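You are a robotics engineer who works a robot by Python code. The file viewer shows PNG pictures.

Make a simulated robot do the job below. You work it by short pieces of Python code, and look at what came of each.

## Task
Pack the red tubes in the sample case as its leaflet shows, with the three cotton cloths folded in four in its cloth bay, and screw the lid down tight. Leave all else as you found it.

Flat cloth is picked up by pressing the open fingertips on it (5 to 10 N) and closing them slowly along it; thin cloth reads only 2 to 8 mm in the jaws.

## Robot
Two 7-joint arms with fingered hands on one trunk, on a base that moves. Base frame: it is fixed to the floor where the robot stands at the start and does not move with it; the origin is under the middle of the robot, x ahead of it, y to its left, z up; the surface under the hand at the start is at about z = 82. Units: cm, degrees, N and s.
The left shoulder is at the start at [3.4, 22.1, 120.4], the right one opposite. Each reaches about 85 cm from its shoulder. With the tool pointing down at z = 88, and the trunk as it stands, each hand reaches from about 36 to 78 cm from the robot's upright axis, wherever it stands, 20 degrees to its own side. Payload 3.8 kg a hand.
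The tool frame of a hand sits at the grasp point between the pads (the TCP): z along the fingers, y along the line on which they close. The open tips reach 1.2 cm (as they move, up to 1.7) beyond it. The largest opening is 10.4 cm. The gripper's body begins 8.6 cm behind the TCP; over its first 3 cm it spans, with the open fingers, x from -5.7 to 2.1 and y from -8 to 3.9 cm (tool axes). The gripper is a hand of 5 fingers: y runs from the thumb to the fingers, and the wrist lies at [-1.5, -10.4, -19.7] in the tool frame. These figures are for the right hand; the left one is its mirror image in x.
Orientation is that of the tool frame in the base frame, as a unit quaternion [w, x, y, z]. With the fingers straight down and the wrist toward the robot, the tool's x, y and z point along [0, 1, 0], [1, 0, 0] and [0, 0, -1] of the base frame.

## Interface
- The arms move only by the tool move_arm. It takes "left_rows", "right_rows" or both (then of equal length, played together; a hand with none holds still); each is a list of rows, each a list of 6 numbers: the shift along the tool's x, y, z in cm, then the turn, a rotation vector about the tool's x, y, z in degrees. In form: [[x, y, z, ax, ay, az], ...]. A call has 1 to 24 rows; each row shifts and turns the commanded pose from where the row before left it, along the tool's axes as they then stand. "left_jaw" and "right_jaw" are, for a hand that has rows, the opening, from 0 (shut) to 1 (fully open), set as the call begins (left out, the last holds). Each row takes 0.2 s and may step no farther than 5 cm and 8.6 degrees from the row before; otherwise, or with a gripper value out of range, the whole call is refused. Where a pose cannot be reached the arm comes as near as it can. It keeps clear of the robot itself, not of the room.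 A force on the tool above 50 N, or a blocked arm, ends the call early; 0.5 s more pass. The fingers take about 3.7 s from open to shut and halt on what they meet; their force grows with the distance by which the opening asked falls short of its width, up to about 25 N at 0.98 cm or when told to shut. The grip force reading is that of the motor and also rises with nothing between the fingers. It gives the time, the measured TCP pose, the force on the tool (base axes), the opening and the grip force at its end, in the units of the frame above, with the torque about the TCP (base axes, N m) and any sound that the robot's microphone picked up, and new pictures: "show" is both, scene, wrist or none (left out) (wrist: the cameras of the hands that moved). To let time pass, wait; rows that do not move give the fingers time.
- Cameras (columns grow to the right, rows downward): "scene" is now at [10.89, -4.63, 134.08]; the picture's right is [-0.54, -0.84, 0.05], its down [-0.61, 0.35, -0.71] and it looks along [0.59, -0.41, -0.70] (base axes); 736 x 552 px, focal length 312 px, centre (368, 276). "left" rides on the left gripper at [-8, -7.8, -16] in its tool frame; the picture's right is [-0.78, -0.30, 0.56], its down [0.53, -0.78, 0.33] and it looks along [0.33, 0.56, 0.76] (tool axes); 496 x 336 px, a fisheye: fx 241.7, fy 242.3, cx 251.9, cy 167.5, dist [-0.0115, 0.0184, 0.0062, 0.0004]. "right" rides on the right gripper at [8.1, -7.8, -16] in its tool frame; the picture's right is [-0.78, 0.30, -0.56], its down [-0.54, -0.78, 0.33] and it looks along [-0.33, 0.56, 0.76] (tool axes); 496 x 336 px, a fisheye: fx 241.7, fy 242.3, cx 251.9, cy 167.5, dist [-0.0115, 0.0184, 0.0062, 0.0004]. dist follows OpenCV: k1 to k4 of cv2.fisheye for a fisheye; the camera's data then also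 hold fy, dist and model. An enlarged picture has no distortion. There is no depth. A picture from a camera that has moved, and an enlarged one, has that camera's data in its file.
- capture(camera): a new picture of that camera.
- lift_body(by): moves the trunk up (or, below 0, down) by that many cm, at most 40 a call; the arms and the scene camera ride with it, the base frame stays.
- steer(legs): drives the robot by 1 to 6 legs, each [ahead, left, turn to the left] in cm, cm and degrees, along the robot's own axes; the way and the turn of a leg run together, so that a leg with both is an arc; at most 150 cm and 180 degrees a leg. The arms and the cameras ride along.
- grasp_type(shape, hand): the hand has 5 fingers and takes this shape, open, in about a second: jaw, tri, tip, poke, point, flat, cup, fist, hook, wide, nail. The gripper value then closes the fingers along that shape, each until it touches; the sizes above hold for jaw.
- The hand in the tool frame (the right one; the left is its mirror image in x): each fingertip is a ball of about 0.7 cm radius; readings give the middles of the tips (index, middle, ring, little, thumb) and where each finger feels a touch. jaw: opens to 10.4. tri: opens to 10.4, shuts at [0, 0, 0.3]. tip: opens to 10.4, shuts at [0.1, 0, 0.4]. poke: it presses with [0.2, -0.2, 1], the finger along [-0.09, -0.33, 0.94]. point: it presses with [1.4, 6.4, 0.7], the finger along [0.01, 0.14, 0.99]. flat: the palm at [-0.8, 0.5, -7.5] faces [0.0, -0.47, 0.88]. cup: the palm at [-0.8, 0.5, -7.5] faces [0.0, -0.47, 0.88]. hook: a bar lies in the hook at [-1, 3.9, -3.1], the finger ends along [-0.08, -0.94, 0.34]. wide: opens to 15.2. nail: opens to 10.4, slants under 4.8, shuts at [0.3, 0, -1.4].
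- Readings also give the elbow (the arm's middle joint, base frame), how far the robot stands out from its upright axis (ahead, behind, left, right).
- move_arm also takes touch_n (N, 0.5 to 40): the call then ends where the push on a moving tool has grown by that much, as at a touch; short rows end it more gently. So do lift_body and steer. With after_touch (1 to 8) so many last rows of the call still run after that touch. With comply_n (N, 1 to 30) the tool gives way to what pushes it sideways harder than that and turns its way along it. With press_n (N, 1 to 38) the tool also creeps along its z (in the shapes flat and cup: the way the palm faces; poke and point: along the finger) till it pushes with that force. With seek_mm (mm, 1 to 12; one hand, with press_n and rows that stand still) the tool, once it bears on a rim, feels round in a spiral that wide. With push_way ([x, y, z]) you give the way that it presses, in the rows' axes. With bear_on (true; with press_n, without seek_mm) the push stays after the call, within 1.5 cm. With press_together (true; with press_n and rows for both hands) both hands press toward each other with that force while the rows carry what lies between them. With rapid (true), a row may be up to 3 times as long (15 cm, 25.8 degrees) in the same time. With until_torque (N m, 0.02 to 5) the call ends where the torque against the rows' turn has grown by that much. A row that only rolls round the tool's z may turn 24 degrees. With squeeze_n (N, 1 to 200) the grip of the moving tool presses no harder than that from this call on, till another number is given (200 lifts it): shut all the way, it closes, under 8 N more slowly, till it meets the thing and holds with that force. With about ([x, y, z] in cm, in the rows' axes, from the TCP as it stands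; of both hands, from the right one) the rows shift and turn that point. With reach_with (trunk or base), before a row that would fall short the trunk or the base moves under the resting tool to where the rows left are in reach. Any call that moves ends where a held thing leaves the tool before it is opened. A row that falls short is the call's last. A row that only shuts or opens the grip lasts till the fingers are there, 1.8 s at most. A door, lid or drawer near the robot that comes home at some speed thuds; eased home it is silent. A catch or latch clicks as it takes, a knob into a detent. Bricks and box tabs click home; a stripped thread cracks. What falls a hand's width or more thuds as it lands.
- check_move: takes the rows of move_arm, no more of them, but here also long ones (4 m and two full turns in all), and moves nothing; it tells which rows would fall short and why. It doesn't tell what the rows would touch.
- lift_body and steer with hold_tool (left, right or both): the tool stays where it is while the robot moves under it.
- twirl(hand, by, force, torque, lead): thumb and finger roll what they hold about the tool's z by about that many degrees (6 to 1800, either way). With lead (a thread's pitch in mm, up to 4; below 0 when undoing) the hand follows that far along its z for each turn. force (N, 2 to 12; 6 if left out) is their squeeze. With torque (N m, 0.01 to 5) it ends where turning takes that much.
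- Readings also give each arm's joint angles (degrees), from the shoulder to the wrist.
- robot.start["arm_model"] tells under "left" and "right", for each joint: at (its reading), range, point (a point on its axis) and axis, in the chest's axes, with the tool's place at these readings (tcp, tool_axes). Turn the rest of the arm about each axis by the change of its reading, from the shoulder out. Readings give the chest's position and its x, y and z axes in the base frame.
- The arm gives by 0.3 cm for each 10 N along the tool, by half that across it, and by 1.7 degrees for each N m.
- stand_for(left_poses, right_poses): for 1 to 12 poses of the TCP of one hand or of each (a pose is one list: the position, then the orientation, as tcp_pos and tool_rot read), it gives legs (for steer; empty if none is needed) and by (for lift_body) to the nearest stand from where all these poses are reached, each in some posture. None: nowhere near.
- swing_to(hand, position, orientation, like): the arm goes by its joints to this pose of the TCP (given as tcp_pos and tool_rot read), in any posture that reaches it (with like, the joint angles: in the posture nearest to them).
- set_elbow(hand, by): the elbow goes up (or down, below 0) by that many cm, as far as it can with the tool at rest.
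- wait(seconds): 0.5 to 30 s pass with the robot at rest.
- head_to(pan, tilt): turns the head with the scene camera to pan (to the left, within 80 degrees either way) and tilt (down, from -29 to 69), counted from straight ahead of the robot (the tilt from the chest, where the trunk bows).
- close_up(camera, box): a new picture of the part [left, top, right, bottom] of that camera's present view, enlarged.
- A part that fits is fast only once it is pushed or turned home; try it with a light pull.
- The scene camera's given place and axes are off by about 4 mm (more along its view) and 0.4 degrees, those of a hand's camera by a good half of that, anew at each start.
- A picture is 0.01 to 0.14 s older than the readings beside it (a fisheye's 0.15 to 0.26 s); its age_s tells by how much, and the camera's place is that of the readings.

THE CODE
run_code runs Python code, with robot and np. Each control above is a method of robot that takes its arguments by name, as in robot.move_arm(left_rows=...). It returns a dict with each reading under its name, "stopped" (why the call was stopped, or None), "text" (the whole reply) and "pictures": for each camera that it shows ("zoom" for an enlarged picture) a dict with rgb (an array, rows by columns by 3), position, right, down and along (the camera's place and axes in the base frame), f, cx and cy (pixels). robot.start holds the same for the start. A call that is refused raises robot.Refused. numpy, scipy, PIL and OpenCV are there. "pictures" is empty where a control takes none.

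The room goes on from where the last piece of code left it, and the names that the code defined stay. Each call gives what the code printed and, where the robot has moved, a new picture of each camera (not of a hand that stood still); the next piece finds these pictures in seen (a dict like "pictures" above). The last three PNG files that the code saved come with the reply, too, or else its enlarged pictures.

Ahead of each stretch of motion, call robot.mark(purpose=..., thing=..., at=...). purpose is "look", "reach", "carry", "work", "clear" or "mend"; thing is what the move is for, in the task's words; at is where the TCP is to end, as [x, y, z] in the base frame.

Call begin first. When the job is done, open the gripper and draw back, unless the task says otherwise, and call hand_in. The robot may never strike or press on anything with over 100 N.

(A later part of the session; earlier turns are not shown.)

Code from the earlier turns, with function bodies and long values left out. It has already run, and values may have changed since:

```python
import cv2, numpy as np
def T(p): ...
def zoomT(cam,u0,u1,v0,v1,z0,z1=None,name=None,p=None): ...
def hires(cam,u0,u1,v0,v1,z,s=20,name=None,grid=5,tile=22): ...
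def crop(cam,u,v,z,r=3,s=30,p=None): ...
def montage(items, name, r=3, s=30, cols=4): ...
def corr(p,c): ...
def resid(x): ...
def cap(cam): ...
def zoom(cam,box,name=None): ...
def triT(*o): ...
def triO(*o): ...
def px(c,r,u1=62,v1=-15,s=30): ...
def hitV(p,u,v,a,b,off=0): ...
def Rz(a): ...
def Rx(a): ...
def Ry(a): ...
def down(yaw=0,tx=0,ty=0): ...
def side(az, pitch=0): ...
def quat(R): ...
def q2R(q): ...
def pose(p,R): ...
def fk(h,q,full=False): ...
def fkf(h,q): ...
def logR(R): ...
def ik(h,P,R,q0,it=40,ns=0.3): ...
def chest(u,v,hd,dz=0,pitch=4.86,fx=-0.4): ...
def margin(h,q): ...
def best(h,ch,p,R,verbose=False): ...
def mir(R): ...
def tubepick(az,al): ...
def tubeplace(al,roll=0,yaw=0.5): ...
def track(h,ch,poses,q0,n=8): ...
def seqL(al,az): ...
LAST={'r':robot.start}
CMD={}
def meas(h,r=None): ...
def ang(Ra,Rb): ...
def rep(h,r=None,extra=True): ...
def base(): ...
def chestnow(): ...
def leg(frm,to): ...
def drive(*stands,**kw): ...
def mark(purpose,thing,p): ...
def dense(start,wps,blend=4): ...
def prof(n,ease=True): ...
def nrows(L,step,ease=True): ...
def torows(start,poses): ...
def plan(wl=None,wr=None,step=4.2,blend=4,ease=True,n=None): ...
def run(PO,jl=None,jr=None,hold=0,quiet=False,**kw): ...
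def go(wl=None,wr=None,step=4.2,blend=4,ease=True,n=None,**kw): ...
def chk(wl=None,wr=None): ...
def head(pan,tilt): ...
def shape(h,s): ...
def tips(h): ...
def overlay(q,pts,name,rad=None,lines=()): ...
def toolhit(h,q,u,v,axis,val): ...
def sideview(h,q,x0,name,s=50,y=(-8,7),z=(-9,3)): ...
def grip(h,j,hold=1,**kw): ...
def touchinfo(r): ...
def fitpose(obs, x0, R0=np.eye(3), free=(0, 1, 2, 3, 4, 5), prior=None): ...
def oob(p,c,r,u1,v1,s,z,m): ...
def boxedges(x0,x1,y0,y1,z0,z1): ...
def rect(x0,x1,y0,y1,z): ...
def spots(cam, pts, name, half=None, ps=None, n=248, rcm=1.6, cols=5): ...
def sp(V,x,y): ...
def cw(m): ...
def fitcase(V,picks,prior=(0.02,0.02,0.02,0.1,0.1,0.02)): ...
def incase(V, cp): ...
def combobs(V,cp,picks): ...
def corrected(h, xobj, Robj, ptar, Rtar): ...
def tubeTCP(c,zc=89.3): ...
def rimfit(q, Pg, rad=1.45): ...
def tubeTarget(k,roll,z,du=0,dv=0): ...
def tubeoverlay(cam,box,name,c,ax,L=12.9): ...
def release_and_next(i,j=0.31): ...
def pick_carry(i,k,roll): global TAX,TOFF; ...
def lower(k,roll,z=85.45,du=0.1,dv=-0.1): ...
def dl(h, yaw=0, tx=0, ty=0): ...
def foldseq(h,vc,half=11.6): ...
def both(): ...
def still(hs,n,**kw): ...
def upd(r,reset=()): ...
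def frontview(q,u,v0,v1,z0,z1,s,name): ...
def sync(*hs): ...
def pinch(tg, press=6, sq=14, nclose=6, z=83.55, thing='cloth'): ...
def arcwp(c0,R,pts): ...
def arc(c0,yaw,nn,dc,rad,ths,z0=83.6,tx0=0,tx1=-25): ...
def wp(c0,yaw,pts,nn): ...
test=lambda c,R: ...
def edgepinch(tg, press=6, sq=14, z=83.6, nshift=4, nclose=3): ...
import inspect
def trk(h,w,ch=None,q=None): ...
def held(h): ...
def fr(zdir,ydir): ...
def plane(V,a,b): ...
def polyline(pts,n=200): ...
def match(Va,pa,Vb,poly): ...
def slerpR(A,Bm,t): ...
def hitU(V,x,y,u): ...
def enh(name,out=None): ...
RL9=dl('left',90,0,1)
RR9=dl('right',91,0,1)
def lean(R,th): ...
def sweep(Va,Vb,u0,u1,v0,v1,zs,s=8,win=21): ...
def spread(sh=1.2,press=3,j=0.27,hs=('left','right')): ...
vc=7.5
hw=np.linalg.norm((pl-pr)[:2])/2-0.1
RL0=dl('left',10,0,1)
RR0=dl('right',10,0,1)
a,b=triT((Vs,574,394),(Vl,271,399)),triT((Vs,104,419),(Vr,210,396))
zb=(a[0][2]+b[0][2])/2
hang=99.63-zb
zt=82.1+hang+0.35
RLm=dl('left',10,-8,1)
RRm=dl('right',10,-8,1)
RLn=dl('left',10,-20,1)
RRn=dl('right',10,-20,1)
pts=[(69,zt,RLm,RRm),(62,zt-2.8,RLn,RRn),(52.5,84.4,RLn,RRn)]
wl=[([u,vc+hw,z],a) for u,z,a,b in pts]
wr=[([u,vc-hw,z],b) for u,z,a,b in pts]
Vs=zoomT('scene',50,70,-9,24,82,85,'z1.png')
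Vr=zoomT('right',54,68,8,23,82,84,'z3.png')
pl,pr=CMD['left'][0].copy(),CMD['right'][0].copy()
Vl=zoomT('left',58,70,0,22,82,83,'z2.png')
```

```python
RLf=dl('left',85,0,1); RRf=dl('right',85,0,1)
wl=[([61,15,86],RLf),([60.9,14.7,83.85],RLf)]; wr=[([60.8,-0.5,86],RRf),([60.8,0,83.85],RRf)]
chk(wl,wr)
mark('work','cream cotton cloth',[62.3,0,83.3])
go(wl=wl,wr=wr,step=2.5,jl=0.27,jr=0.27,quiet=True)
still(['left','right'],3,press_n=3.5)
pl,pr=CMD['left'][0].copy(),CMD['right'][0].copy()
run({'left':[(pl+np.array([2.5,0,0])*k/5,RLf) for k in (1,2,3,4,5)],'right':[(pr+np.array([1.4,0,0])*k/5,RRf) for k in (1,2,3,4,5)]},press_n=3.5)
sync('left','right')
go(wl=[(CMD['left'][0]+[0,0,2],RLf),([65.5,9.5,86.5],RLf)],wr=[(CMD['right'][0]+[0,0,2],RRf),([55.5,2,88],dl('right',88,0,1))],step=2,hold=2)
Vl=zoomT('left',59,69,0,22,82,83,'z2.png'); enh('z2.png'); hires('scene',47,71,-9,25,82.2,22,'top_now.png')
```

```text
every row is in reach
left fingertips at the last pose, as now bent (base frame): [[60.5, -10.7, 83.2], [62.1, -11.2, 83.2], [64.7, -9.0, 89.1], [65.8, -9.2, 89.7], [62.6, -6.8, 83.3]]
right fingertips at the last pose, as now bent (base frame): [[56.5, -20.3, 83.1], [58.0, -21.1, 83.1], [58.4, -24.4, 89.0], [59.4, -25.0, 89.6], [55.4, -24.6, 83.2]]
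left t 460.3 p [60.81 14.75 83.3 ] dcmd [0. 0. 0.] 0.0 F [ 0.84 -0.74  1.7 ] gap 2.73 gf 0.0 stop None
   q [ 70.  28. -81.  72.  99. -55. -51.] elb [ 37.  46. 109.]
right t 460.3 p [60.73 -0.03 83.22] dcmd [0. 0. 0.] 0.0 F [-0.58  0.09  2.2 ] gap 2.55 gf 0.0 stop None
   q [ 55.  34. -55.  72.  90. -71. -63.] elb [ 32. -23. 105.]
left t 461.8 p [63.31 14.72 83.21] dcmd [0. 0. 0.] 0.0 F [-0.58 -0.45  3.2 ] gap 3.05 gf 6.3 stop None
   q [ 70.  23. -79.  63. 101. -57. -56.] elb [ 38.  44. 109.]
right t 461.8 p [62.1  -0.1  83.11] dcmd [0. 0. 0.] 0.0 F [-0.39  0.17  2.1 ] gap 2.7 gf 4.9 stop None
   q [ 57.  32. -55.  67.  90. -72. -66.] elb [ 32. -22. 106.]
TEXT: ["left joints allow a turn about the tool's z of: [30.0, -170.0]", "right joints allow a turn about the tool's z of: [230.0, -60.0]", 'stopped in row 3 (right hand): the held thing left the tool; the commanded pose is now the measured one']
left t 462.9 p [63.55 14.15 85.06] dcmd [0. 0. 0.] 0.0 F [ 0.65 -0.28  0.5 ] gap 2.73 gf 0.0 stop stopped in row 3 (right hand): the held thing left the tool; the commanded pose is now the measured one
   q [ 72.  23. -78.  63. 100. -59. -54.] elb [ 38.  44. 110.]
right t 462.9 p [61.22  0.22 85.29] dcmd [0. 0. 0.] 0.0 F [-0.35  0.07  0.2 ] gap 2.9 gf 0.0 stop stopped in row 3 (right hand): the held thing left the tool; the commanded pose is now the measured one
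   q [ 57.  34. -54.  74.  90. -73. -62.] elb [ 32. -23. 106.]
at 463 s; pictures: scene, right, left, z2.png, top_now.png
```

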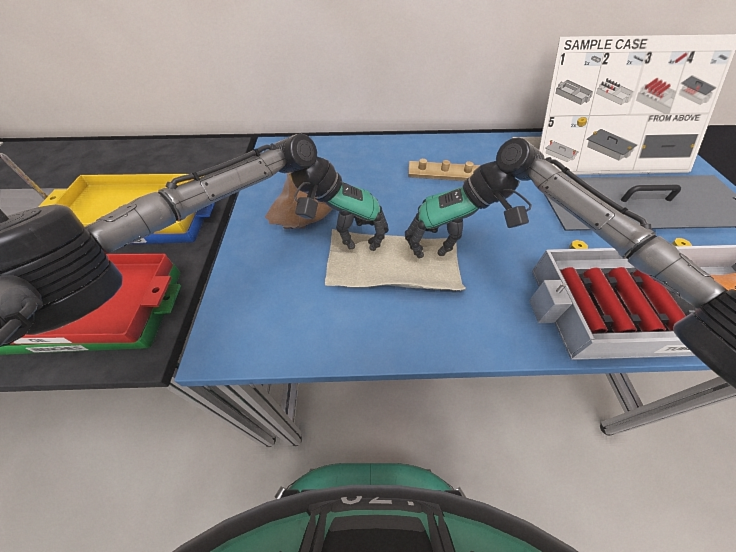

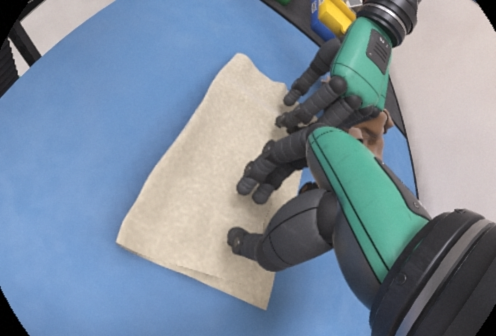

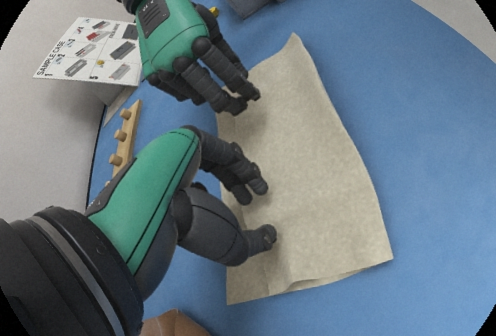

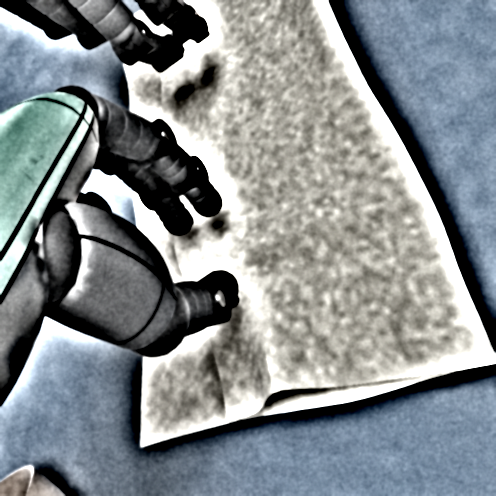

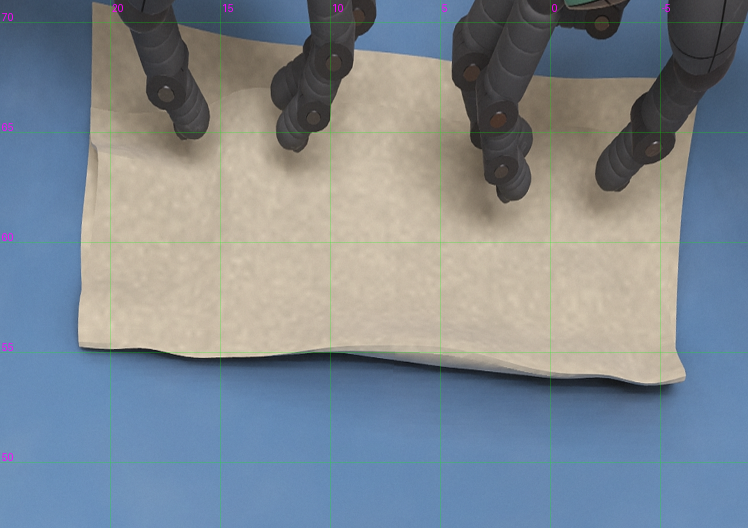

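```python
RLf=dl('left',99,0,1); RRf=dl('right',87,0,1)
pl=np.array([67.45,7.4,84.5]); pr=np.array([56.3,7.9,85.6])
wl=[([66.5,12,87],dl('left',90,0,1)),(pl,RLf)]; wr=[([56.3,2.5,88],RRf),(pr,RRf)]
chk(wl+[([66,7.4,100],RL9)],wr+[([56.4,7.4,100],RR9)])
mark('reach','cream cotton cloth',[67.45,7.4,83.3])
go(wl=wl,wr=wr,step=2,hold=2)
Vl=zoomT('left',63,71,2,12,82,85)
t=tips('left'); g=t[[0,1,4]].copy(); g[:,2]=82.25; overlay(Vl,list(g),'z2.png',rad=0.15); print(g.round(2))
```

```text
left hand would fall short: row 2 (row 2: the arm is stretched; short by 1.6 cm and 3.0 degrees; another posture of the arm reaches the last pose; with reach_with the robot looks for a place from which the rows are in reach)
left fingertips at the last pose, as now bent (base frame): [[62.4, -19.2, 99.6], [64.1, -19.8, 99.6], [66.7, -17.9, 105.5], [67.7, -18.2, 106.1], [64.8, -15.6, 99.7]]
right fingertips at the last pose, as now bent (base frame): [[55.0, -11.9, 99.7], [56.6, -12.4, 99.6], [57.3, -15.6, 105.5], [58.3, -16.1, 106.2], [54.3, -16.1, 99.7]]
!! off left [-0.42  1.44  0.73] 2.5618258039005255
TEXT: ['left hand out of reach, approached as far as the arm can: row 7 (row 7: the arm is stretched; short by 1.1 cm and 2.0 degrees)', "left joints allow a turn about the tool's z of: [0.0, 0.0]", "right joints allow a turn about the tool's z of: [140.0, -100.0]"]
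left t 464.8 p [67.03  8.84 85.23] dcmd [0. 0. 0.] 0.0 F [ 0.61 -0.19  0.5 ] gap 2.73 gf 0.0 stop None
   q [ 79.  -9. -72.  10. 105. -72. -86.] elb [ 39.  28. 113.]
right t 464.8 p [56.29  7.4  85.94] dcmd [-0.01 -0.5   0.34] 0.15 F [-0.61  0.19  0.3 ] gap 2.9 gf 0.1 stop None
   q [ 54.  33. -57.  87.  84. -70. -49.] elb [ 31. -23. 105.]
[[65.96  6.77 82.25]
 [67.7   6.64 82.25]
 [67.31 11.01 82.25]]
at 465 s; pictures: scene, right, left, z2.png
```

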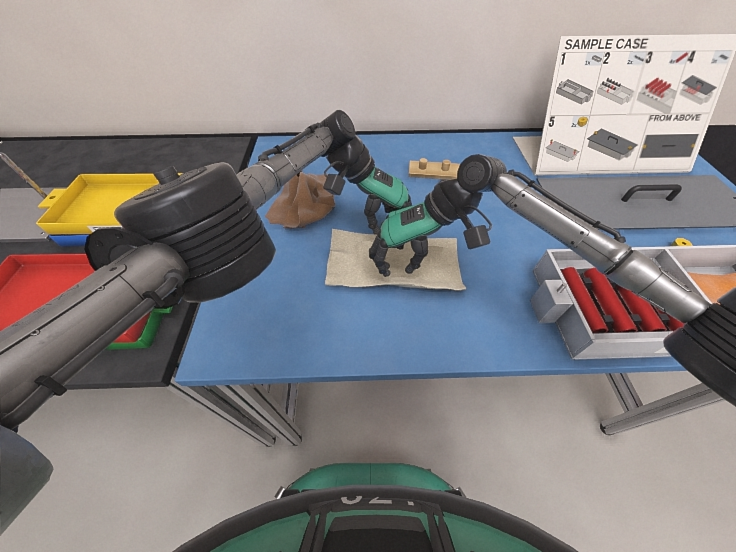

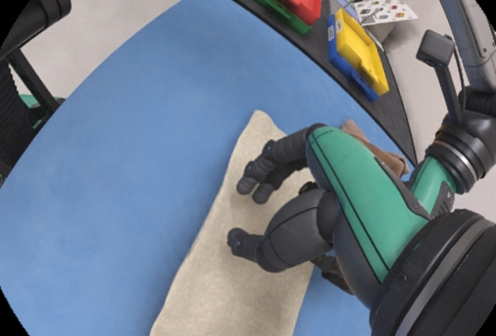

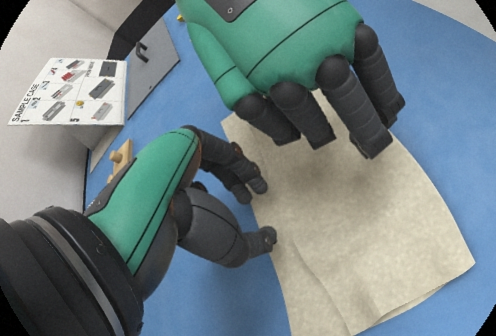

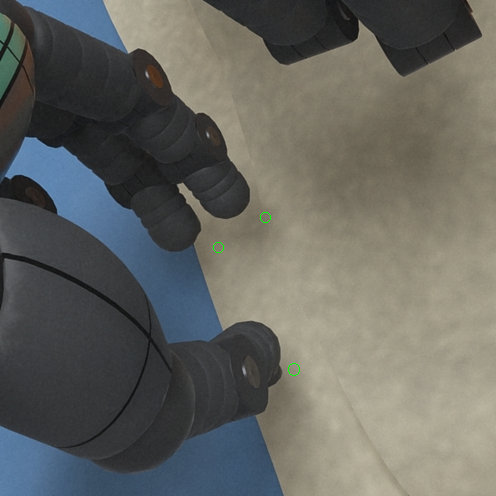

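```python
mark('reach','cream cotton cloth',[67.45,7.4,83.3])
drive((11,4,0),hold_tool='both')
def ok(wl=None,wr=None):
    a={}
    for h,w in (('left',wl),('right',wr)):
        if w: a[h+'_rows']=torows(CMD[h],[(np.array(x[0],float),x[1]) for x in w])
    t=robot.check_move(**a)['text'].split('\n'); good=t[0].startswith('every row')
    if not good: print([l for l in t if 'fingertips' not in l])
    return good
wl=[(pl,RLf)]; wr=[(pr,RRf)]
if ok(wl+[(pl-[0,0,1.3],RLf),([66,7.4,100],RL9)],wr+[(pr-[0,0,2.4],RRf),([56.4,7.4,100],RR9)]):
    go(wl=wl,wr=wr,step=1.5,hold=2)
Vl=zoomT('left',63,71,2,12,82,85)
t=tips('left'); g=t[[0,1,4]].copy(); g[:,2]=82.25; overlay(Vl,list(g),'z2.png',rad=0.15); print(g.round(2))
```

```text
base [ 8.22 13.11 -0.9 ] stop None
['left hand would fall short: row 1, 2 (row 1: the arm is stretched; short by 1.4 cm and 2.0 degrees; another posture of the arm reaches the last pose; with reach_with the robot looks for a place from which the rows are in reach)']
[[65.96  6.82 82.25]
 [67.71  6.69 82.25]
 [67.31 11.06 82.25]]
at 466 s; pictures: scene, z2.png
```

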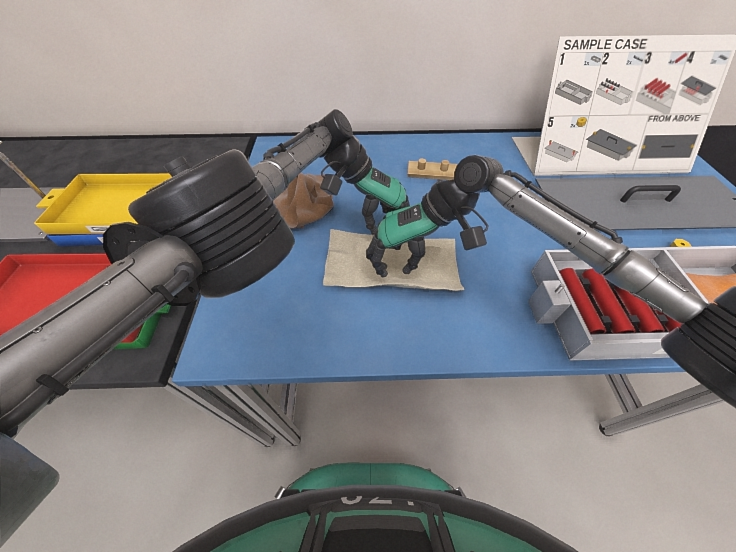

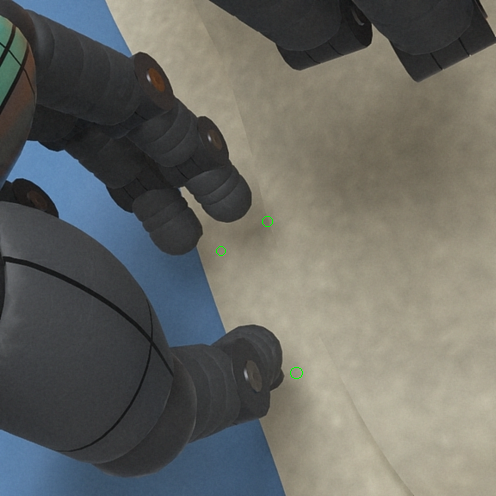

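```python
print([l for l in LAST['r']['text'].split('\n') if not l.startswith(('left_','right_','chest'))])
drive((11,8,0))
wl=[(pl+[0,0,0.8],RLf),(pl,RLf)]; wr=[(pr+[0,0,0.4],RRf),(pr,RRf)]
if ok(wl+[(pl-[0,0,1.3],RLf),([66,7.4,100],RL9)],wr+[(pr-[0,0,2.4],RRf),([56.4,7.4,100],RR9)]):
    go(wl=wl,wr=wr,step=1.8,hold=2)
Vl=zoomT('left',63,71,2,12,82,85)
t=tips('left'); g=t[[0,1,4]].copy(); g[:,2]=82.25; overlay(Vl,list(g),'z2.png',rad=0.15); print(g.round(2))
```

```text
['time_s: 465.9', 'trunk travel left (down, up): [-27.7, 18.0]', 'robot x, y, heading: [12.5, 9.12, -22.7]', 'stands out: [66.0, 38.0, 35.0, 44.0]', 'head pan, tilt: [-0.1, 48.0]', 'cut short: leg 1']
base [10.79  8.21 -0.3 ] stop None
['left hand would fall short: row 1, 2, 3, 4 (row 1: joint 4 at its end (1 is at the shoulder); short by 3.4 cm and 4.0 degrees; another posture of the arm reaches the last pose; with reach_with the robot looks for a place from which the rows are in reach)']
[[68.7   2.7  82.25]
 [70.45  2.6  82.25]
 [69.98  6.96 82.25]]
at 468 s; pictures: scene, right, left, z2.png
```

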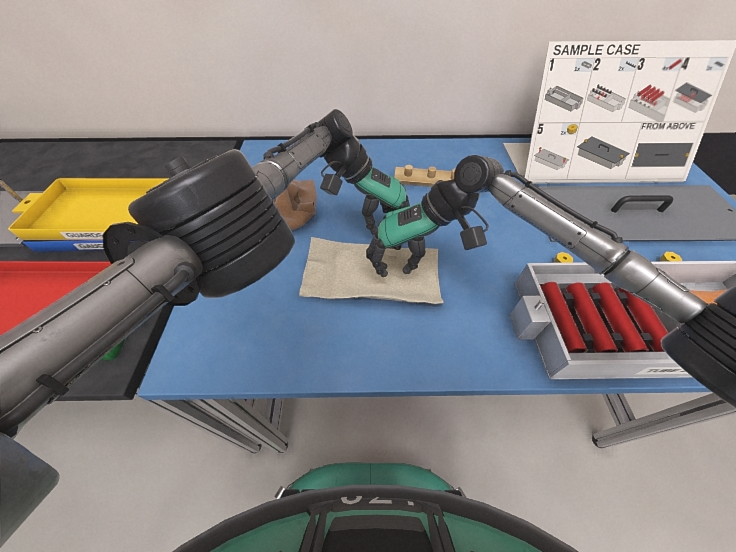

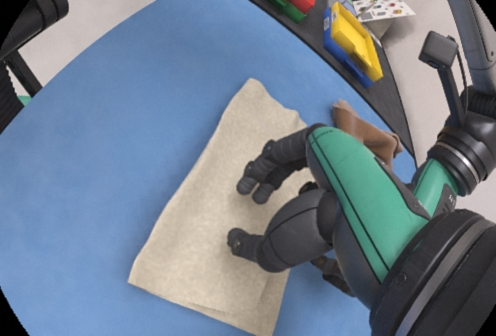

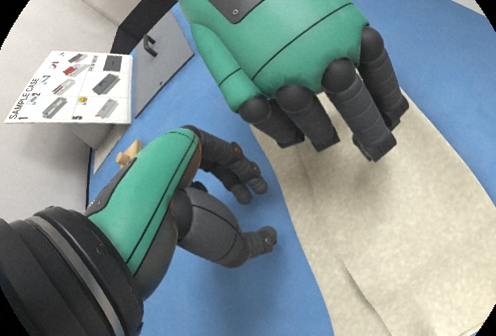

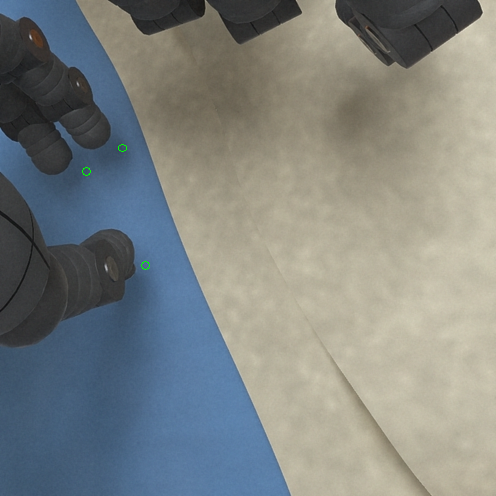

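```python
q0=np.array(LAST['r']['left_joint angles']); print(q0, [ (j['range']) for j in robot.start['arm_model']['left']['joints']] if 'joints' in robot.start['arm_model']['left'] else robot.start['arm_model']['left'].keys())
pc,Rc=chestnow(); tgt=np.array([67.45,8.5,88.5])
q1,e,_=ik('left',Rc.T@(tgt-pc),Rc.T@RLf,np.array([72,15,-76,50,100,-62,-68.]),it=60,ns=0.0); print(q1.round(1),e)
for t in np.linspace(0,1,9):
    p,R,_,_=fkf('left',q0+(q1-q0)*t); print((Rc@p+pc).round(1),round(ang(Rc@R,RLf),1))
print(meas('left')[0],meas('right')[0])
import re
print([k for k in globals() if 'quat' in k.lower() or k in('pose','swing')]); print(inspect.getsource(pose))
```

```text
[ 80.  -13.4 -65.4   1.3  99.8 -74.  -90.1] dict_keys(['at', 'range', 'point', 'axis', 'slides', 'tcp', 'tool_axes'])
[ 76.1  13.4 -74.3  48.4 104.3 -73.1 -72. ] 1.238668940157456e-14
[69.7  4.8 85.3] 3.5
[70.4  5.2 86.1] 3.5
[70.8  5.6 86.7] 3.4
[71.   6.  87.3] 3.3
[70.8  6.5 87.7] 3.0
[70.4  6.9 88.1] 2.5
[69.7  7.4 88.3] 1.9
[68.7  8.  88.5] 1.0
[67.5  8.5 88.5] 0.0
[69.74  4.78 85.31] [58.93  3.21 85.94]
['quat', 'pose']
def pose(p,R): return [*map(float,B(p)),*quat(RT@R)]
at 468 s; pictures: none, as the robot has not moved
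```

```python
ps=pose(tgt,RLf)
r=upd(robot.swing_to(hand='left',position=ps[:3],orientation=ps[3:],like=[float(a) for a in q1]),('left',)); rep('left')
wl=[(pl,RLf)]; wr=[(pr,RRf)]
if ok(wl+[(pl-[0,0,1.3],RLf),([65,7.4,100],RL9)],wr+[(pr-[0,0,2.4],RRf),([55.4,7.4,100],RR9)]):
    go(wl=wl,wr=wr,step=1.8,hold=2)
Vl=zoomT('left',63,71,2,12,82,85)
t=tips('left'); g=t[[0,1,4]].copy(); g[:,2]=82.25; overlay(Vl,list(g),'z2.png',rad=0.15); print(g.round(2))
```

```text
left t 469.4 p [67.44  8.56 88.48] dcmd [0. 0. 0.] 0.0 F [ 0.74 -0.24 -0.1 ] gap 2.73 gf 0.0 stop None
   q [ 76.  14. -74.  50. 103. -73. -71.] elb [ 42.  34. 111.]
left t 470.9 p [67.45  7.33 84.55] dcmd [ 0.   -0.07  0.05] 0.23 F [ 0.46 -0.35  0.6 ] gap 2.73 gf 0.1 stop None
   q [ 73.   9. -73.  42. 102. -71. -76.] elb [ 42.  32. 110.]
right t 470.9 p [56.31  7.86 85.56] dcmd [ 0.01 -0.04 -0.04] 0.11 F [-0.3  0.2  0.2] gap 2.9 gf 0.0 stop None
   q [ 53.  30. -60.  92.  78. -67. -40.] elb [ 35. -27. 103.]
[[66.28  5.32 82.25]
 [68.02  5.1  82.25]
 [67.83  9.49 82.25]]
at 471 s; pictures: scene, right, left, z2.png
```

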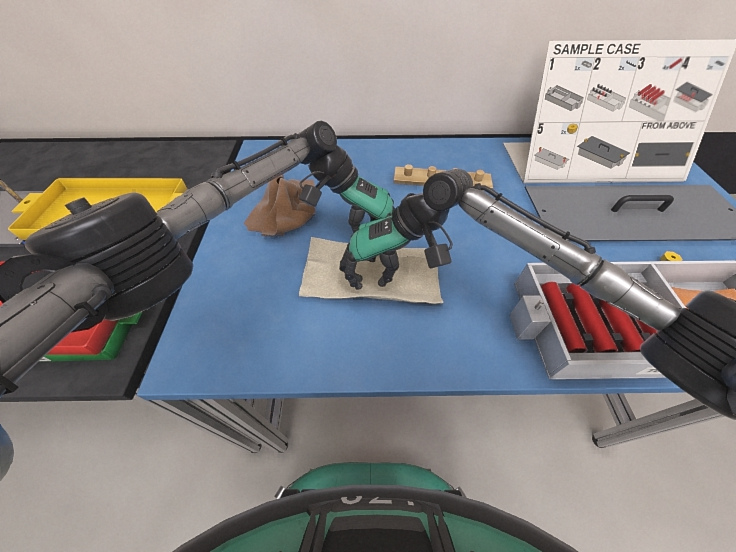

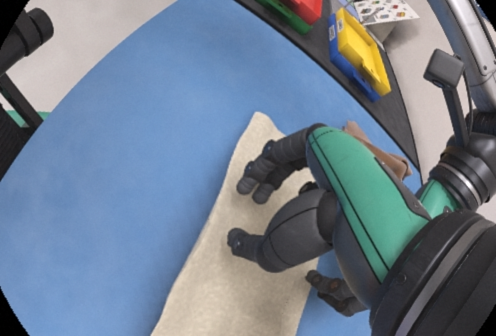

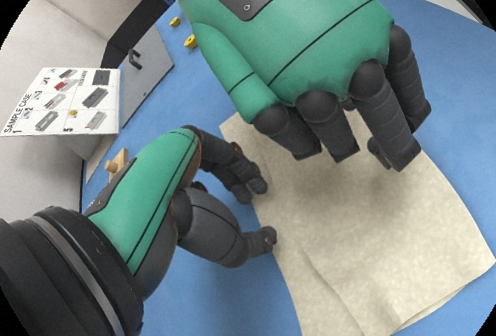

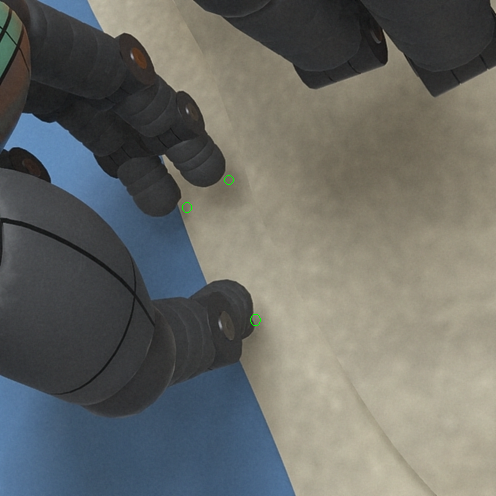

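```python
mark('work','cream cotton cloth',[55.4,7.4,100])
r=pinch({'left':(67.45,7.35,RLf),'right':(56.3,7.85,RRf)},press=7,z=83.75)
print(held('left'),held('right'))
Vl=zoomT('left',58,70,0,14,82,86,'z2.png'); Vr=zoomT('right',52,62,0,14,82,86,'z3.png')
```

```text
left t 473.0 p [67.39  7.27 83.17] dcmd [0. 0. 0.] 0.0 F [ 0.35 -0.07  3.1 ] gap 2.75 gf 0.0 stop None
   q [ 72.   8. -73.  39. 102. -71. -78.] elb [ 42.  31. 109.]
right t 473.0 p [56.34  7.81 83.09] dcmd [0. 0. 0.] 0.0 F [-1.02 -0.41  7.  ] gap 2.85 gf 0.1 stop None
   q [ 51.  29. -60.  90.  77. -65. -42.] elb [ 34. -26. 103.]
left t 476.4 p [67.33  7.22 83.23] dcmd [0. 0. 0.] 0.0 F [-1.34  0.65  8.2 ] gap 0.0 gf 14.2 stop None
   q [ 72.   7. -73.  38. 102. -71. -78.] elb [ 42.  31. 109.]
right t 476.4 p [56.3   7.82 83.21] dcmd [0. 0. 0.] 0.0 F [0.19 0.61 6.7 ] gap 0.0 gf 13.6 stop None
   q [ 51.  29. -60.  90.  77. -65. -42.] elb [ 34. -26. 103.]
left [[-0.85, 0.12, 0.36], [0.77, 0.27, 0.43]] [-0.06, -0.92, 0.39]
right [[0.76, 0.11, 0.44], [-0.97, 0.11, 0.28]] [-0.26, -1.24, 0.26]
1.11 1.35
at 477 s; pictures: scene, right, left, z2.png, z3.png
```

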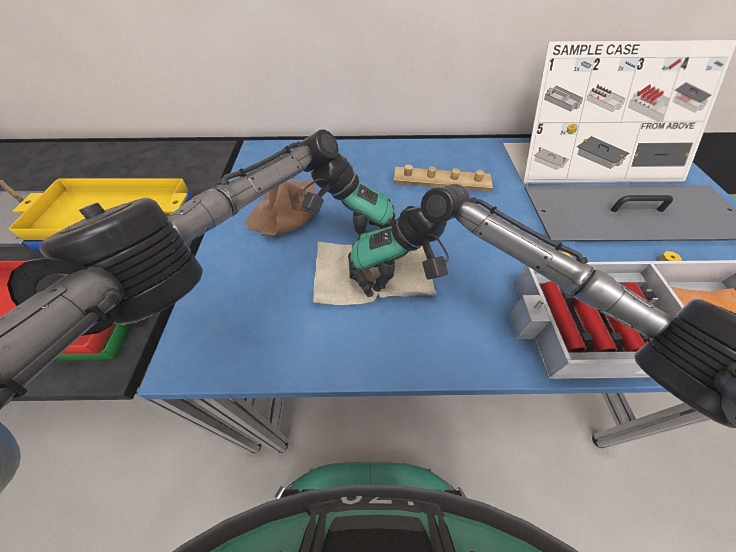

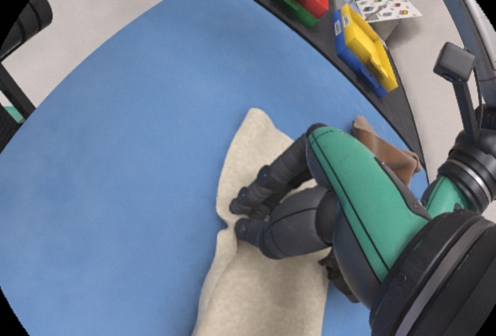

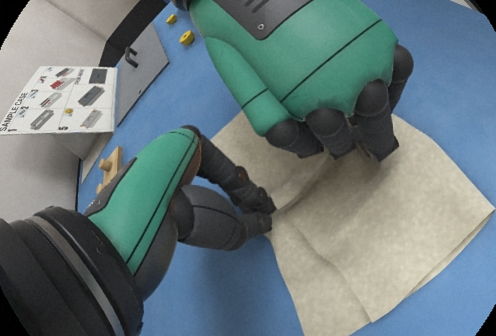

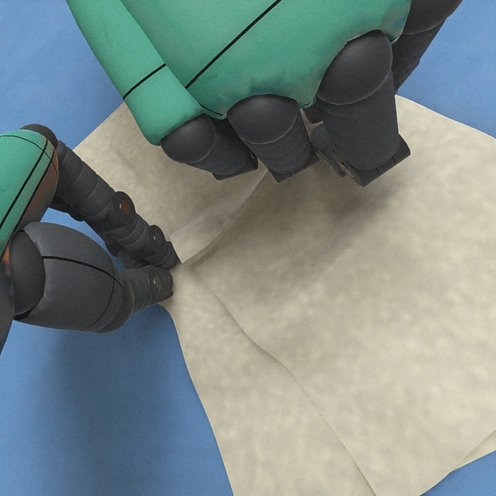

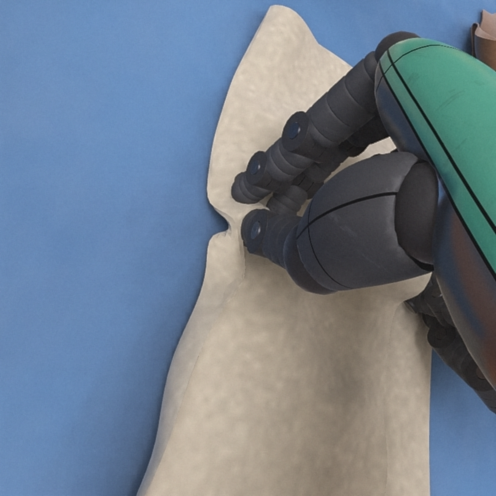

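```python
sync('left','right'); pl,pr=CMD['left'][0].copy(),CMD['right'][0].copy()
wl=[(pl+[-1.5,0,5],dl('left',95,0,1)),([62.3,6,106.5],RL9)]; wr=[(pr+[-1.2,0,5],RRf),([52.0,6,106.5],RR9)]
mark('carry','cream cotton cloth',wr[-1][0])
if ok(wl,wr): go(wl=wl,wr=wr,step=2.2,hold=3)
print(held('left'),held('right'))
Vs=zoomT('scene',48,66,-2,14,88,107,'z1.png'); Vl=zoomT('left',49,65,0,12,90,106,'z2.png'); Vr=zoomT('right',49,65,0,12,90,106,'z3.png')
```

```text
left t 479.9 p [ 62.47   6.16 106.13] dcmd [ 0.17  0.16 -0.37] 0.31 F [ 0.43 -0.26  0.2 ] gap 0.0 gf 14.4 stop None
   q [ 87.  24. -69.  78. 102. -77. -38.] elb [ 42.  39. 118.]
right t 479.9 p [ 52.11   5.99 106.11] dcmd [ 0.11 -0.01 -0.39] 0.52 F [-0.24  0.33  0.2 ] gap 0.0 gf 14.2 stop None
   q [ 68.  34. -49. 108.  92. -87. -24.] elb [ 38. -28. 110.]
0.68 1.02
at 481 s; pictures: scene, right, left, z1.png, z2.png, z3.png
```

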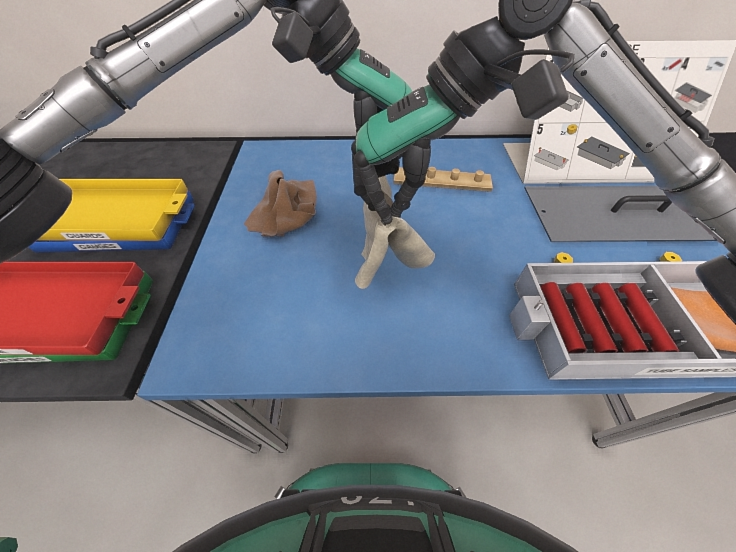

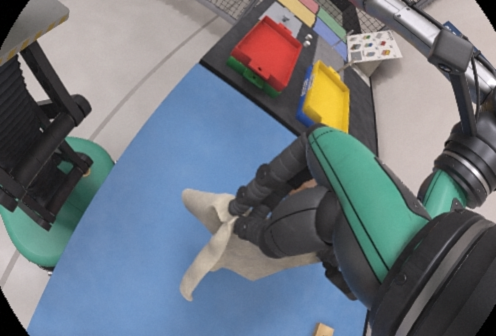

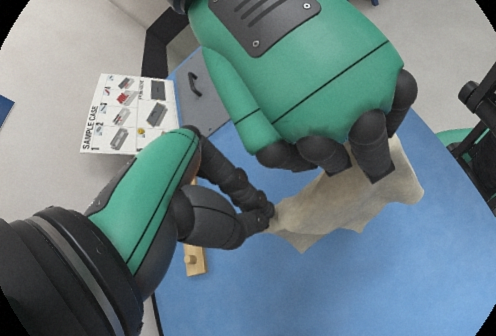

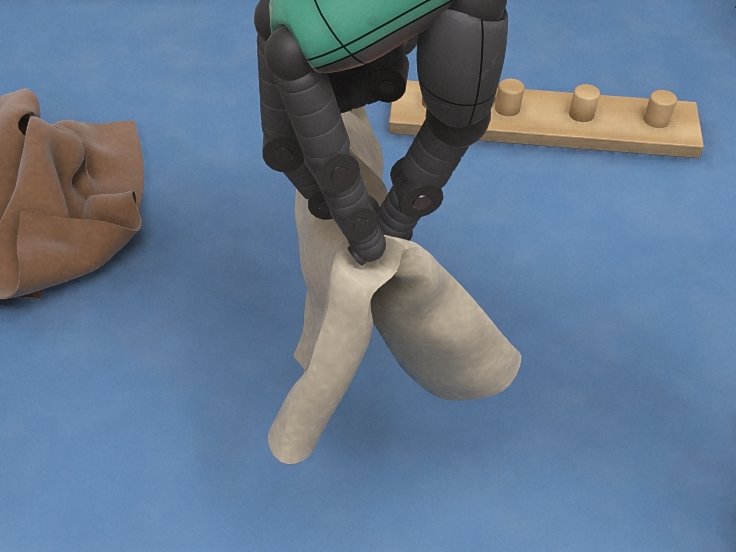

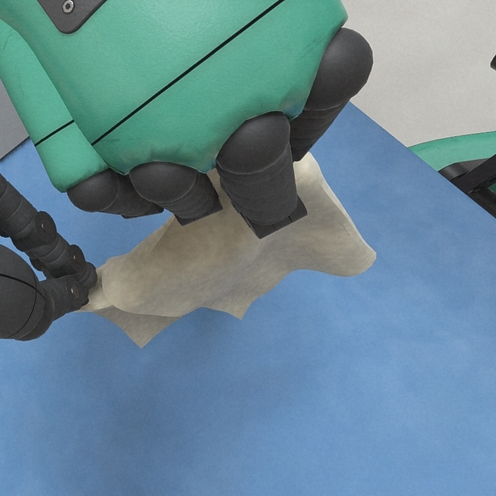

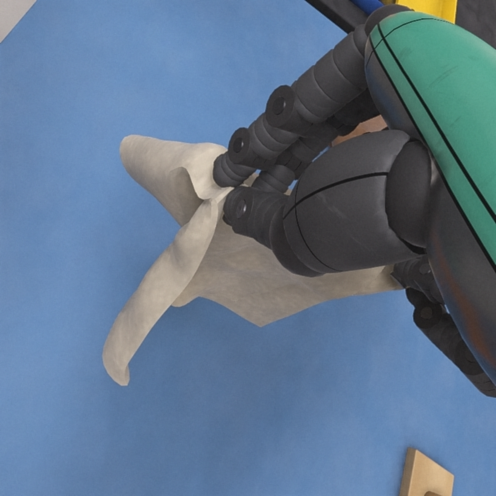

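```python
go(wl=[([62.6,6.5,106.5],RL9)],wr=[([51.6,6.5,106.5],RR9)],step=1.0,quiet=True)
mark('carry','cream cotton cloth',[43.9,-37,106.3])
drive((3.0,-44.5,0))
rep('left'); rep('right'); print(held('left'),held('right'))
Vs=zoomT('scene',40,58,-56,-34,84,107,'z1.png')
```

```text
base [  3.49 -44.72   0.4 ] stop None
left t 485.4 p [ 55.4  -45.61 106.15] dcmd [0. 0. 0.] 0.0 F [ 0.43 -0.26  0.1 ] gap 0.0 gf 14.1 stop None
   q [ 87.  24. -68.  77. 103. -78. -39.] elb [ 34. -13. 118.]
right t 485.4 p [ 44.23 -45.87 106.13] dcmd [0. 0. 0.] 0.0 F [-0.09 -0.04  0.  ] gap 0.0 gf 14.0 stop None
   q [ 68.  33. -49. 108.  92. -87. -23.] elb [ 31. -81. 110.]
0.68 1.02
at 486 s; pictures: scene, right, left, z1.png
```

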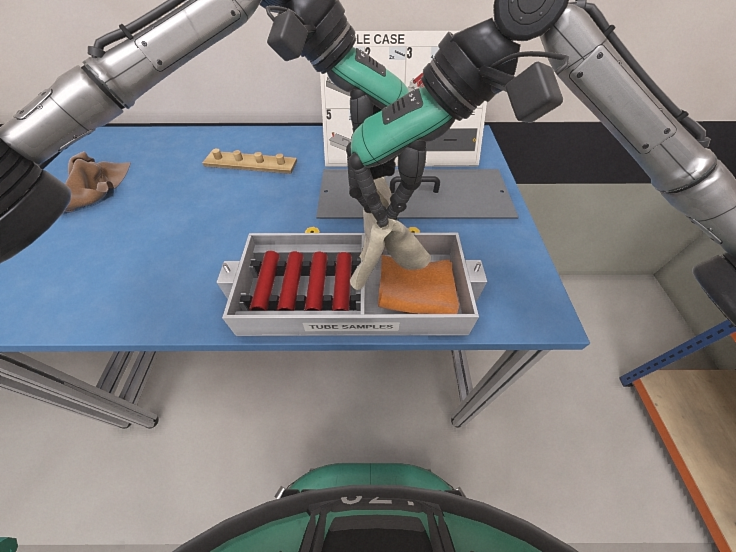

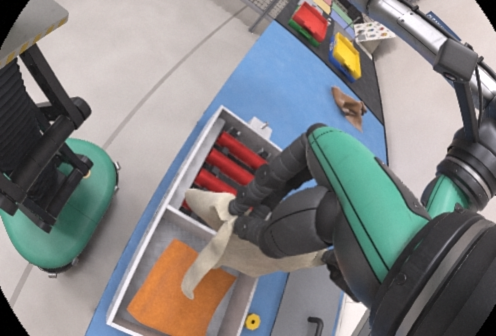

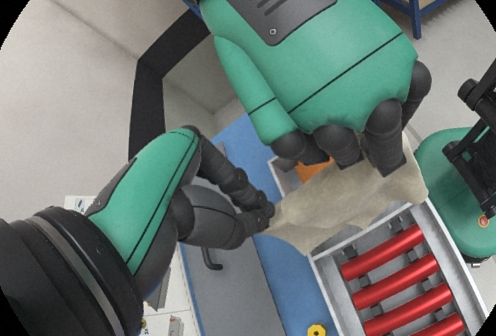

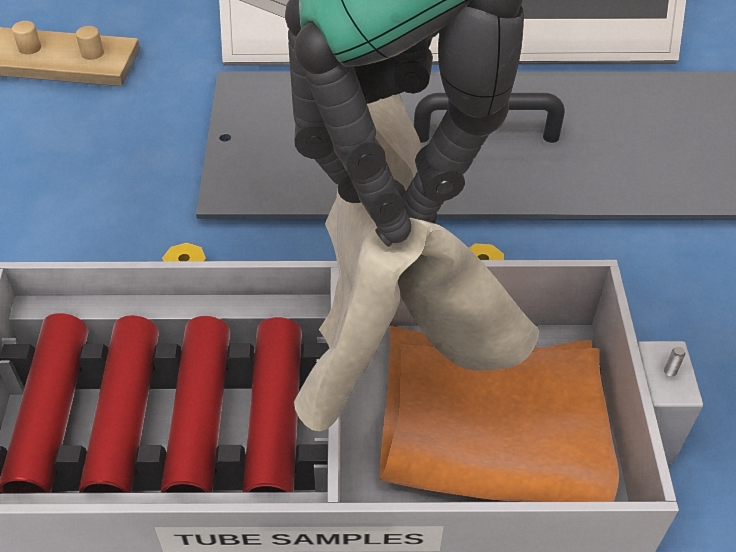

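```python
path=[(-37,102,25),(-37.5,99,25),(-42.5,97.3,25),(-48,95.3,23)]
wl=[([55.8,v,z],lean(RL9,t)) for v,z,t in path]; wr=[([44.7,v,z],lean(RR9,t)) for v,z,t in path]
wl2=[([55.8,-52.8,92.5],lean(RL9,17)),([55.8,-57.0,89.3],lean(RL9,12))]; wr2=[([44.7,-52.8,92.5],lean(RR9,21)),([44.7,-57.0,89.4],lean(RR9,18))]
mark('carry','cream cotton cloth',wr2[-1][0])
if ok(wl+wl2,wr+wr2): go(wl=wl,wr=wr,step=1.8,blend=2,hold=1)
print(held('left'),held('right'))
Vs=zoomT('scene',40,58,-58,-34,82,98,'z1.png'); Vr=zoomT('right',40,58,-50,-36,85,96,'z3.png'); Vl=zoomT('left',40,58,-50,-36,85,96,'z2.png')
```

```text
left t 490.3 p [ 55.81 -48.14  95.33] dcmd [ 0.01 -0.14  0.03] 0.3 F [ 0.72 -0.46  0.7 ] gap 0.0 gf 3.2 stop None
   q [ 86.   7. -81.  62.  88. -82. -36.] elb [ 36. -22. 116.]
right t 490.3 p [ 44.76 -48.06  95.32] dcmd [ 0.06 -0.06  0.02] 0.15 F [-0.74 -0.3   0.9 ] gap 0.0 gf 14.3 stop None
   q [ 39.  43. -39. 108. 101. -65. -53.] elb [ 21. -86. 103.]
0.83 1.02
at 492 s; pictures: scene, right, left, z1.png, z3.png, z2.png
```

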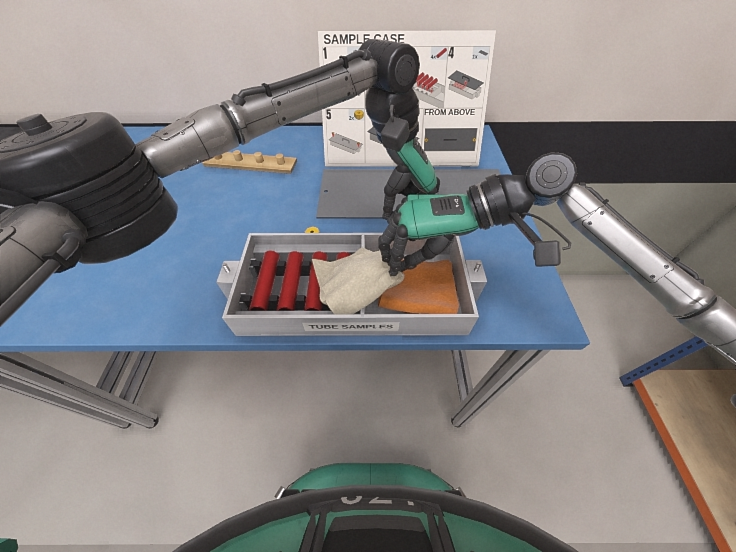

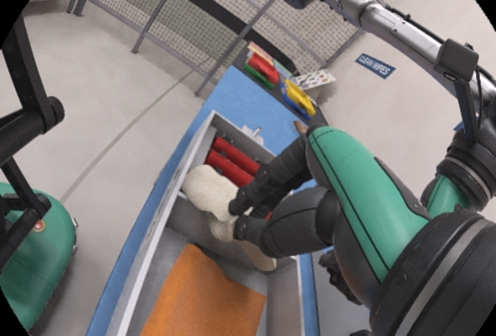

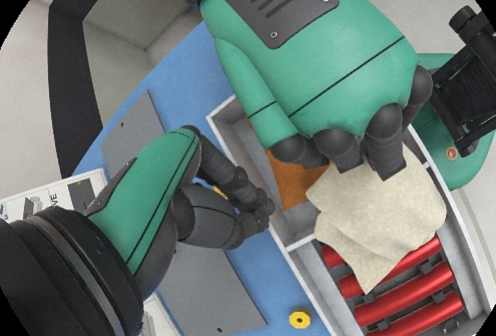

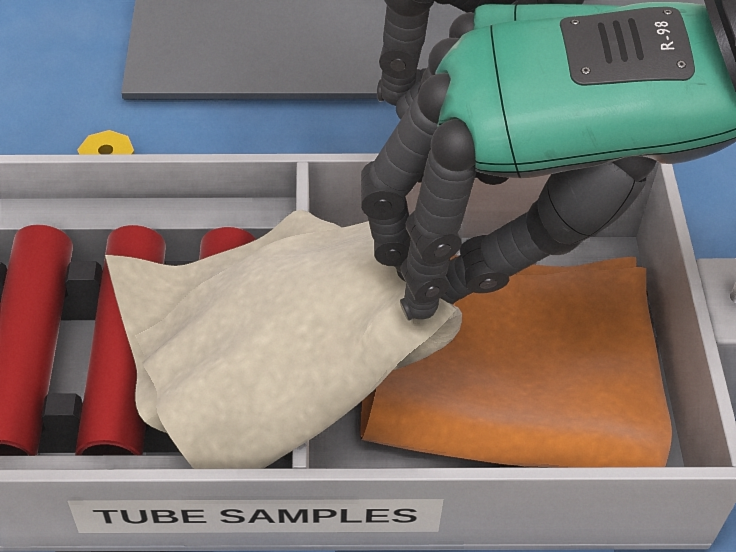

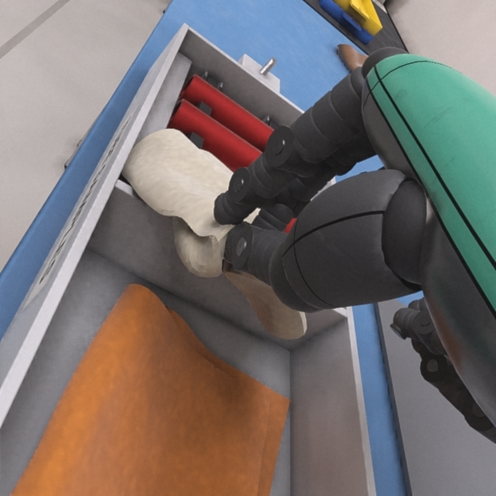

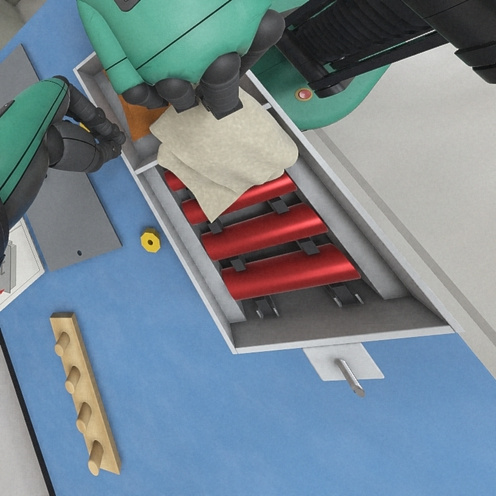

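```python
Vs=zoomT('scene',48,58,-50,-38,86,92,'z1.png'); Vr=zoomT('right',47,58,-50,-42,85,92,'z3.png'); Vl=zoom('left',[290,140,420,300],'z2.png')
print(T(Vl['position']).round(1),T(Vr['position']).round(1),T(Vs['position']).round(1))
```

```text
[ 47.9 -47.3 113.6] [ 37.1 -61.6 107. ] [ 15.  -44.6 132.4]
at 495 s; pictures: z1.png, z3.png, z2.png
```

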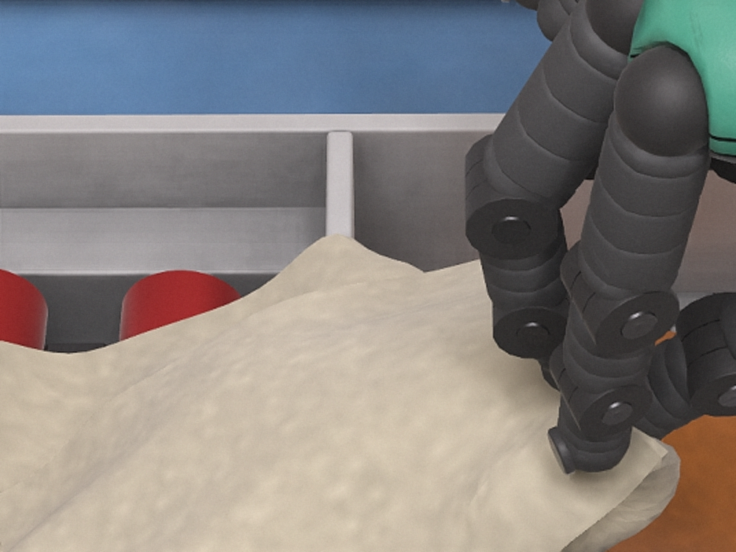

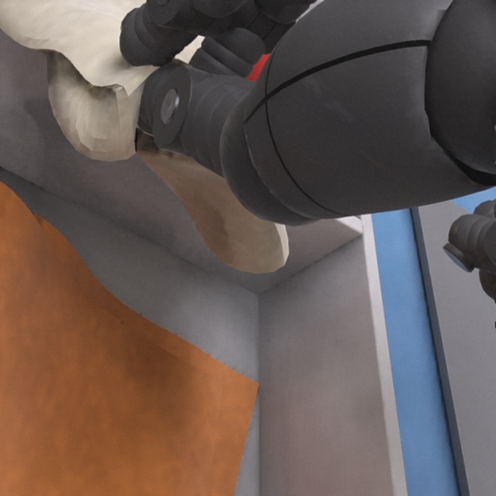

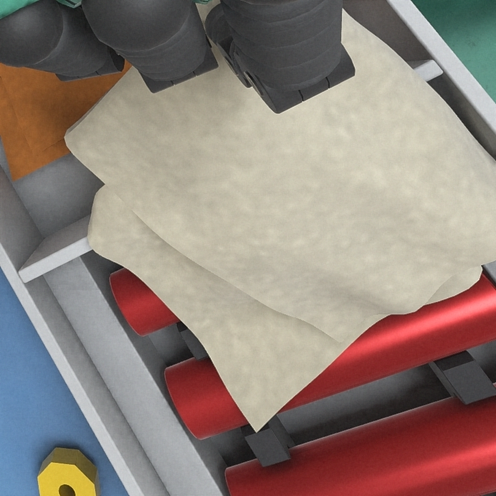

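```python
def pitch(R,th): return Ry(th)@R   # th>0: fingers point toward the robot
print(pitch(RL9,45)[:,2].round(2))
RLp=pitch(dl('left',80,0,0),40)
wl=[([58.5,-47,98],lean(RL9,15)),([57,-43,102],RLp)]; wr=[([44.3,-47,99],lean(RR9,15)),([42,-44,109],RR9)]
trk('left',wl+[([47,-44,98],RLp)]); trk('right',wr)
mark('mend','cream cotton cloth',wr[-1][0])
if ok(wl,wr): go(wl=wl,wr=wr,step=2.2,jl=0.42,hold=3)
print(held('right'))
Vs=zoomT('scene',38,54,-52,-36,88,110,'z1.png'); Vl=zoomT('left',38,54,-50,-38,89,108,'z2.png'); Vr=zoomT('right',38,54,-50,-38,89,108,'z3.png')
```

```text
[-0.72 -0.   -0.69]
left [ 58.5 -47.   98. ] margin 30.8 err 0.0 elbow z 116.5 [ 87.  10. -77.  59.  93. -81. -43.]
left [ 57 -43 102] margin 11.2 err 1.43 elbow z 117.0 [  86.    3.  -61.   26.  106. -104.  -39.]
left [ 47 -44  98] margin 9.1 err 0.02 elbow z 110.7 [ 73.  22. -66.  70. 112. -91. -22.]
right [ 44.3 -47.   99. ] margin 32.5 err 0.0 elbow z 102.9 [ 49.  42. -44. 112.  95. -70. -40.]
right [ 42 -44 109] margin 30.7 err 0.0 elbow z 105.8 [ 78.  35. -57. 111.  97. -81. -17.]
['left hand would fall short: row 2 (row 2: the arm is stretched; short by 1.1 cm and 9.0 degrees; the last pose is in reach with the trunk moved by -5.0 cm; with reach_with the robot looks for a place from which the rows are in reach)']
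1.02
at 496 s; pictures: scene, z1.png, z2.png, z3.png
```

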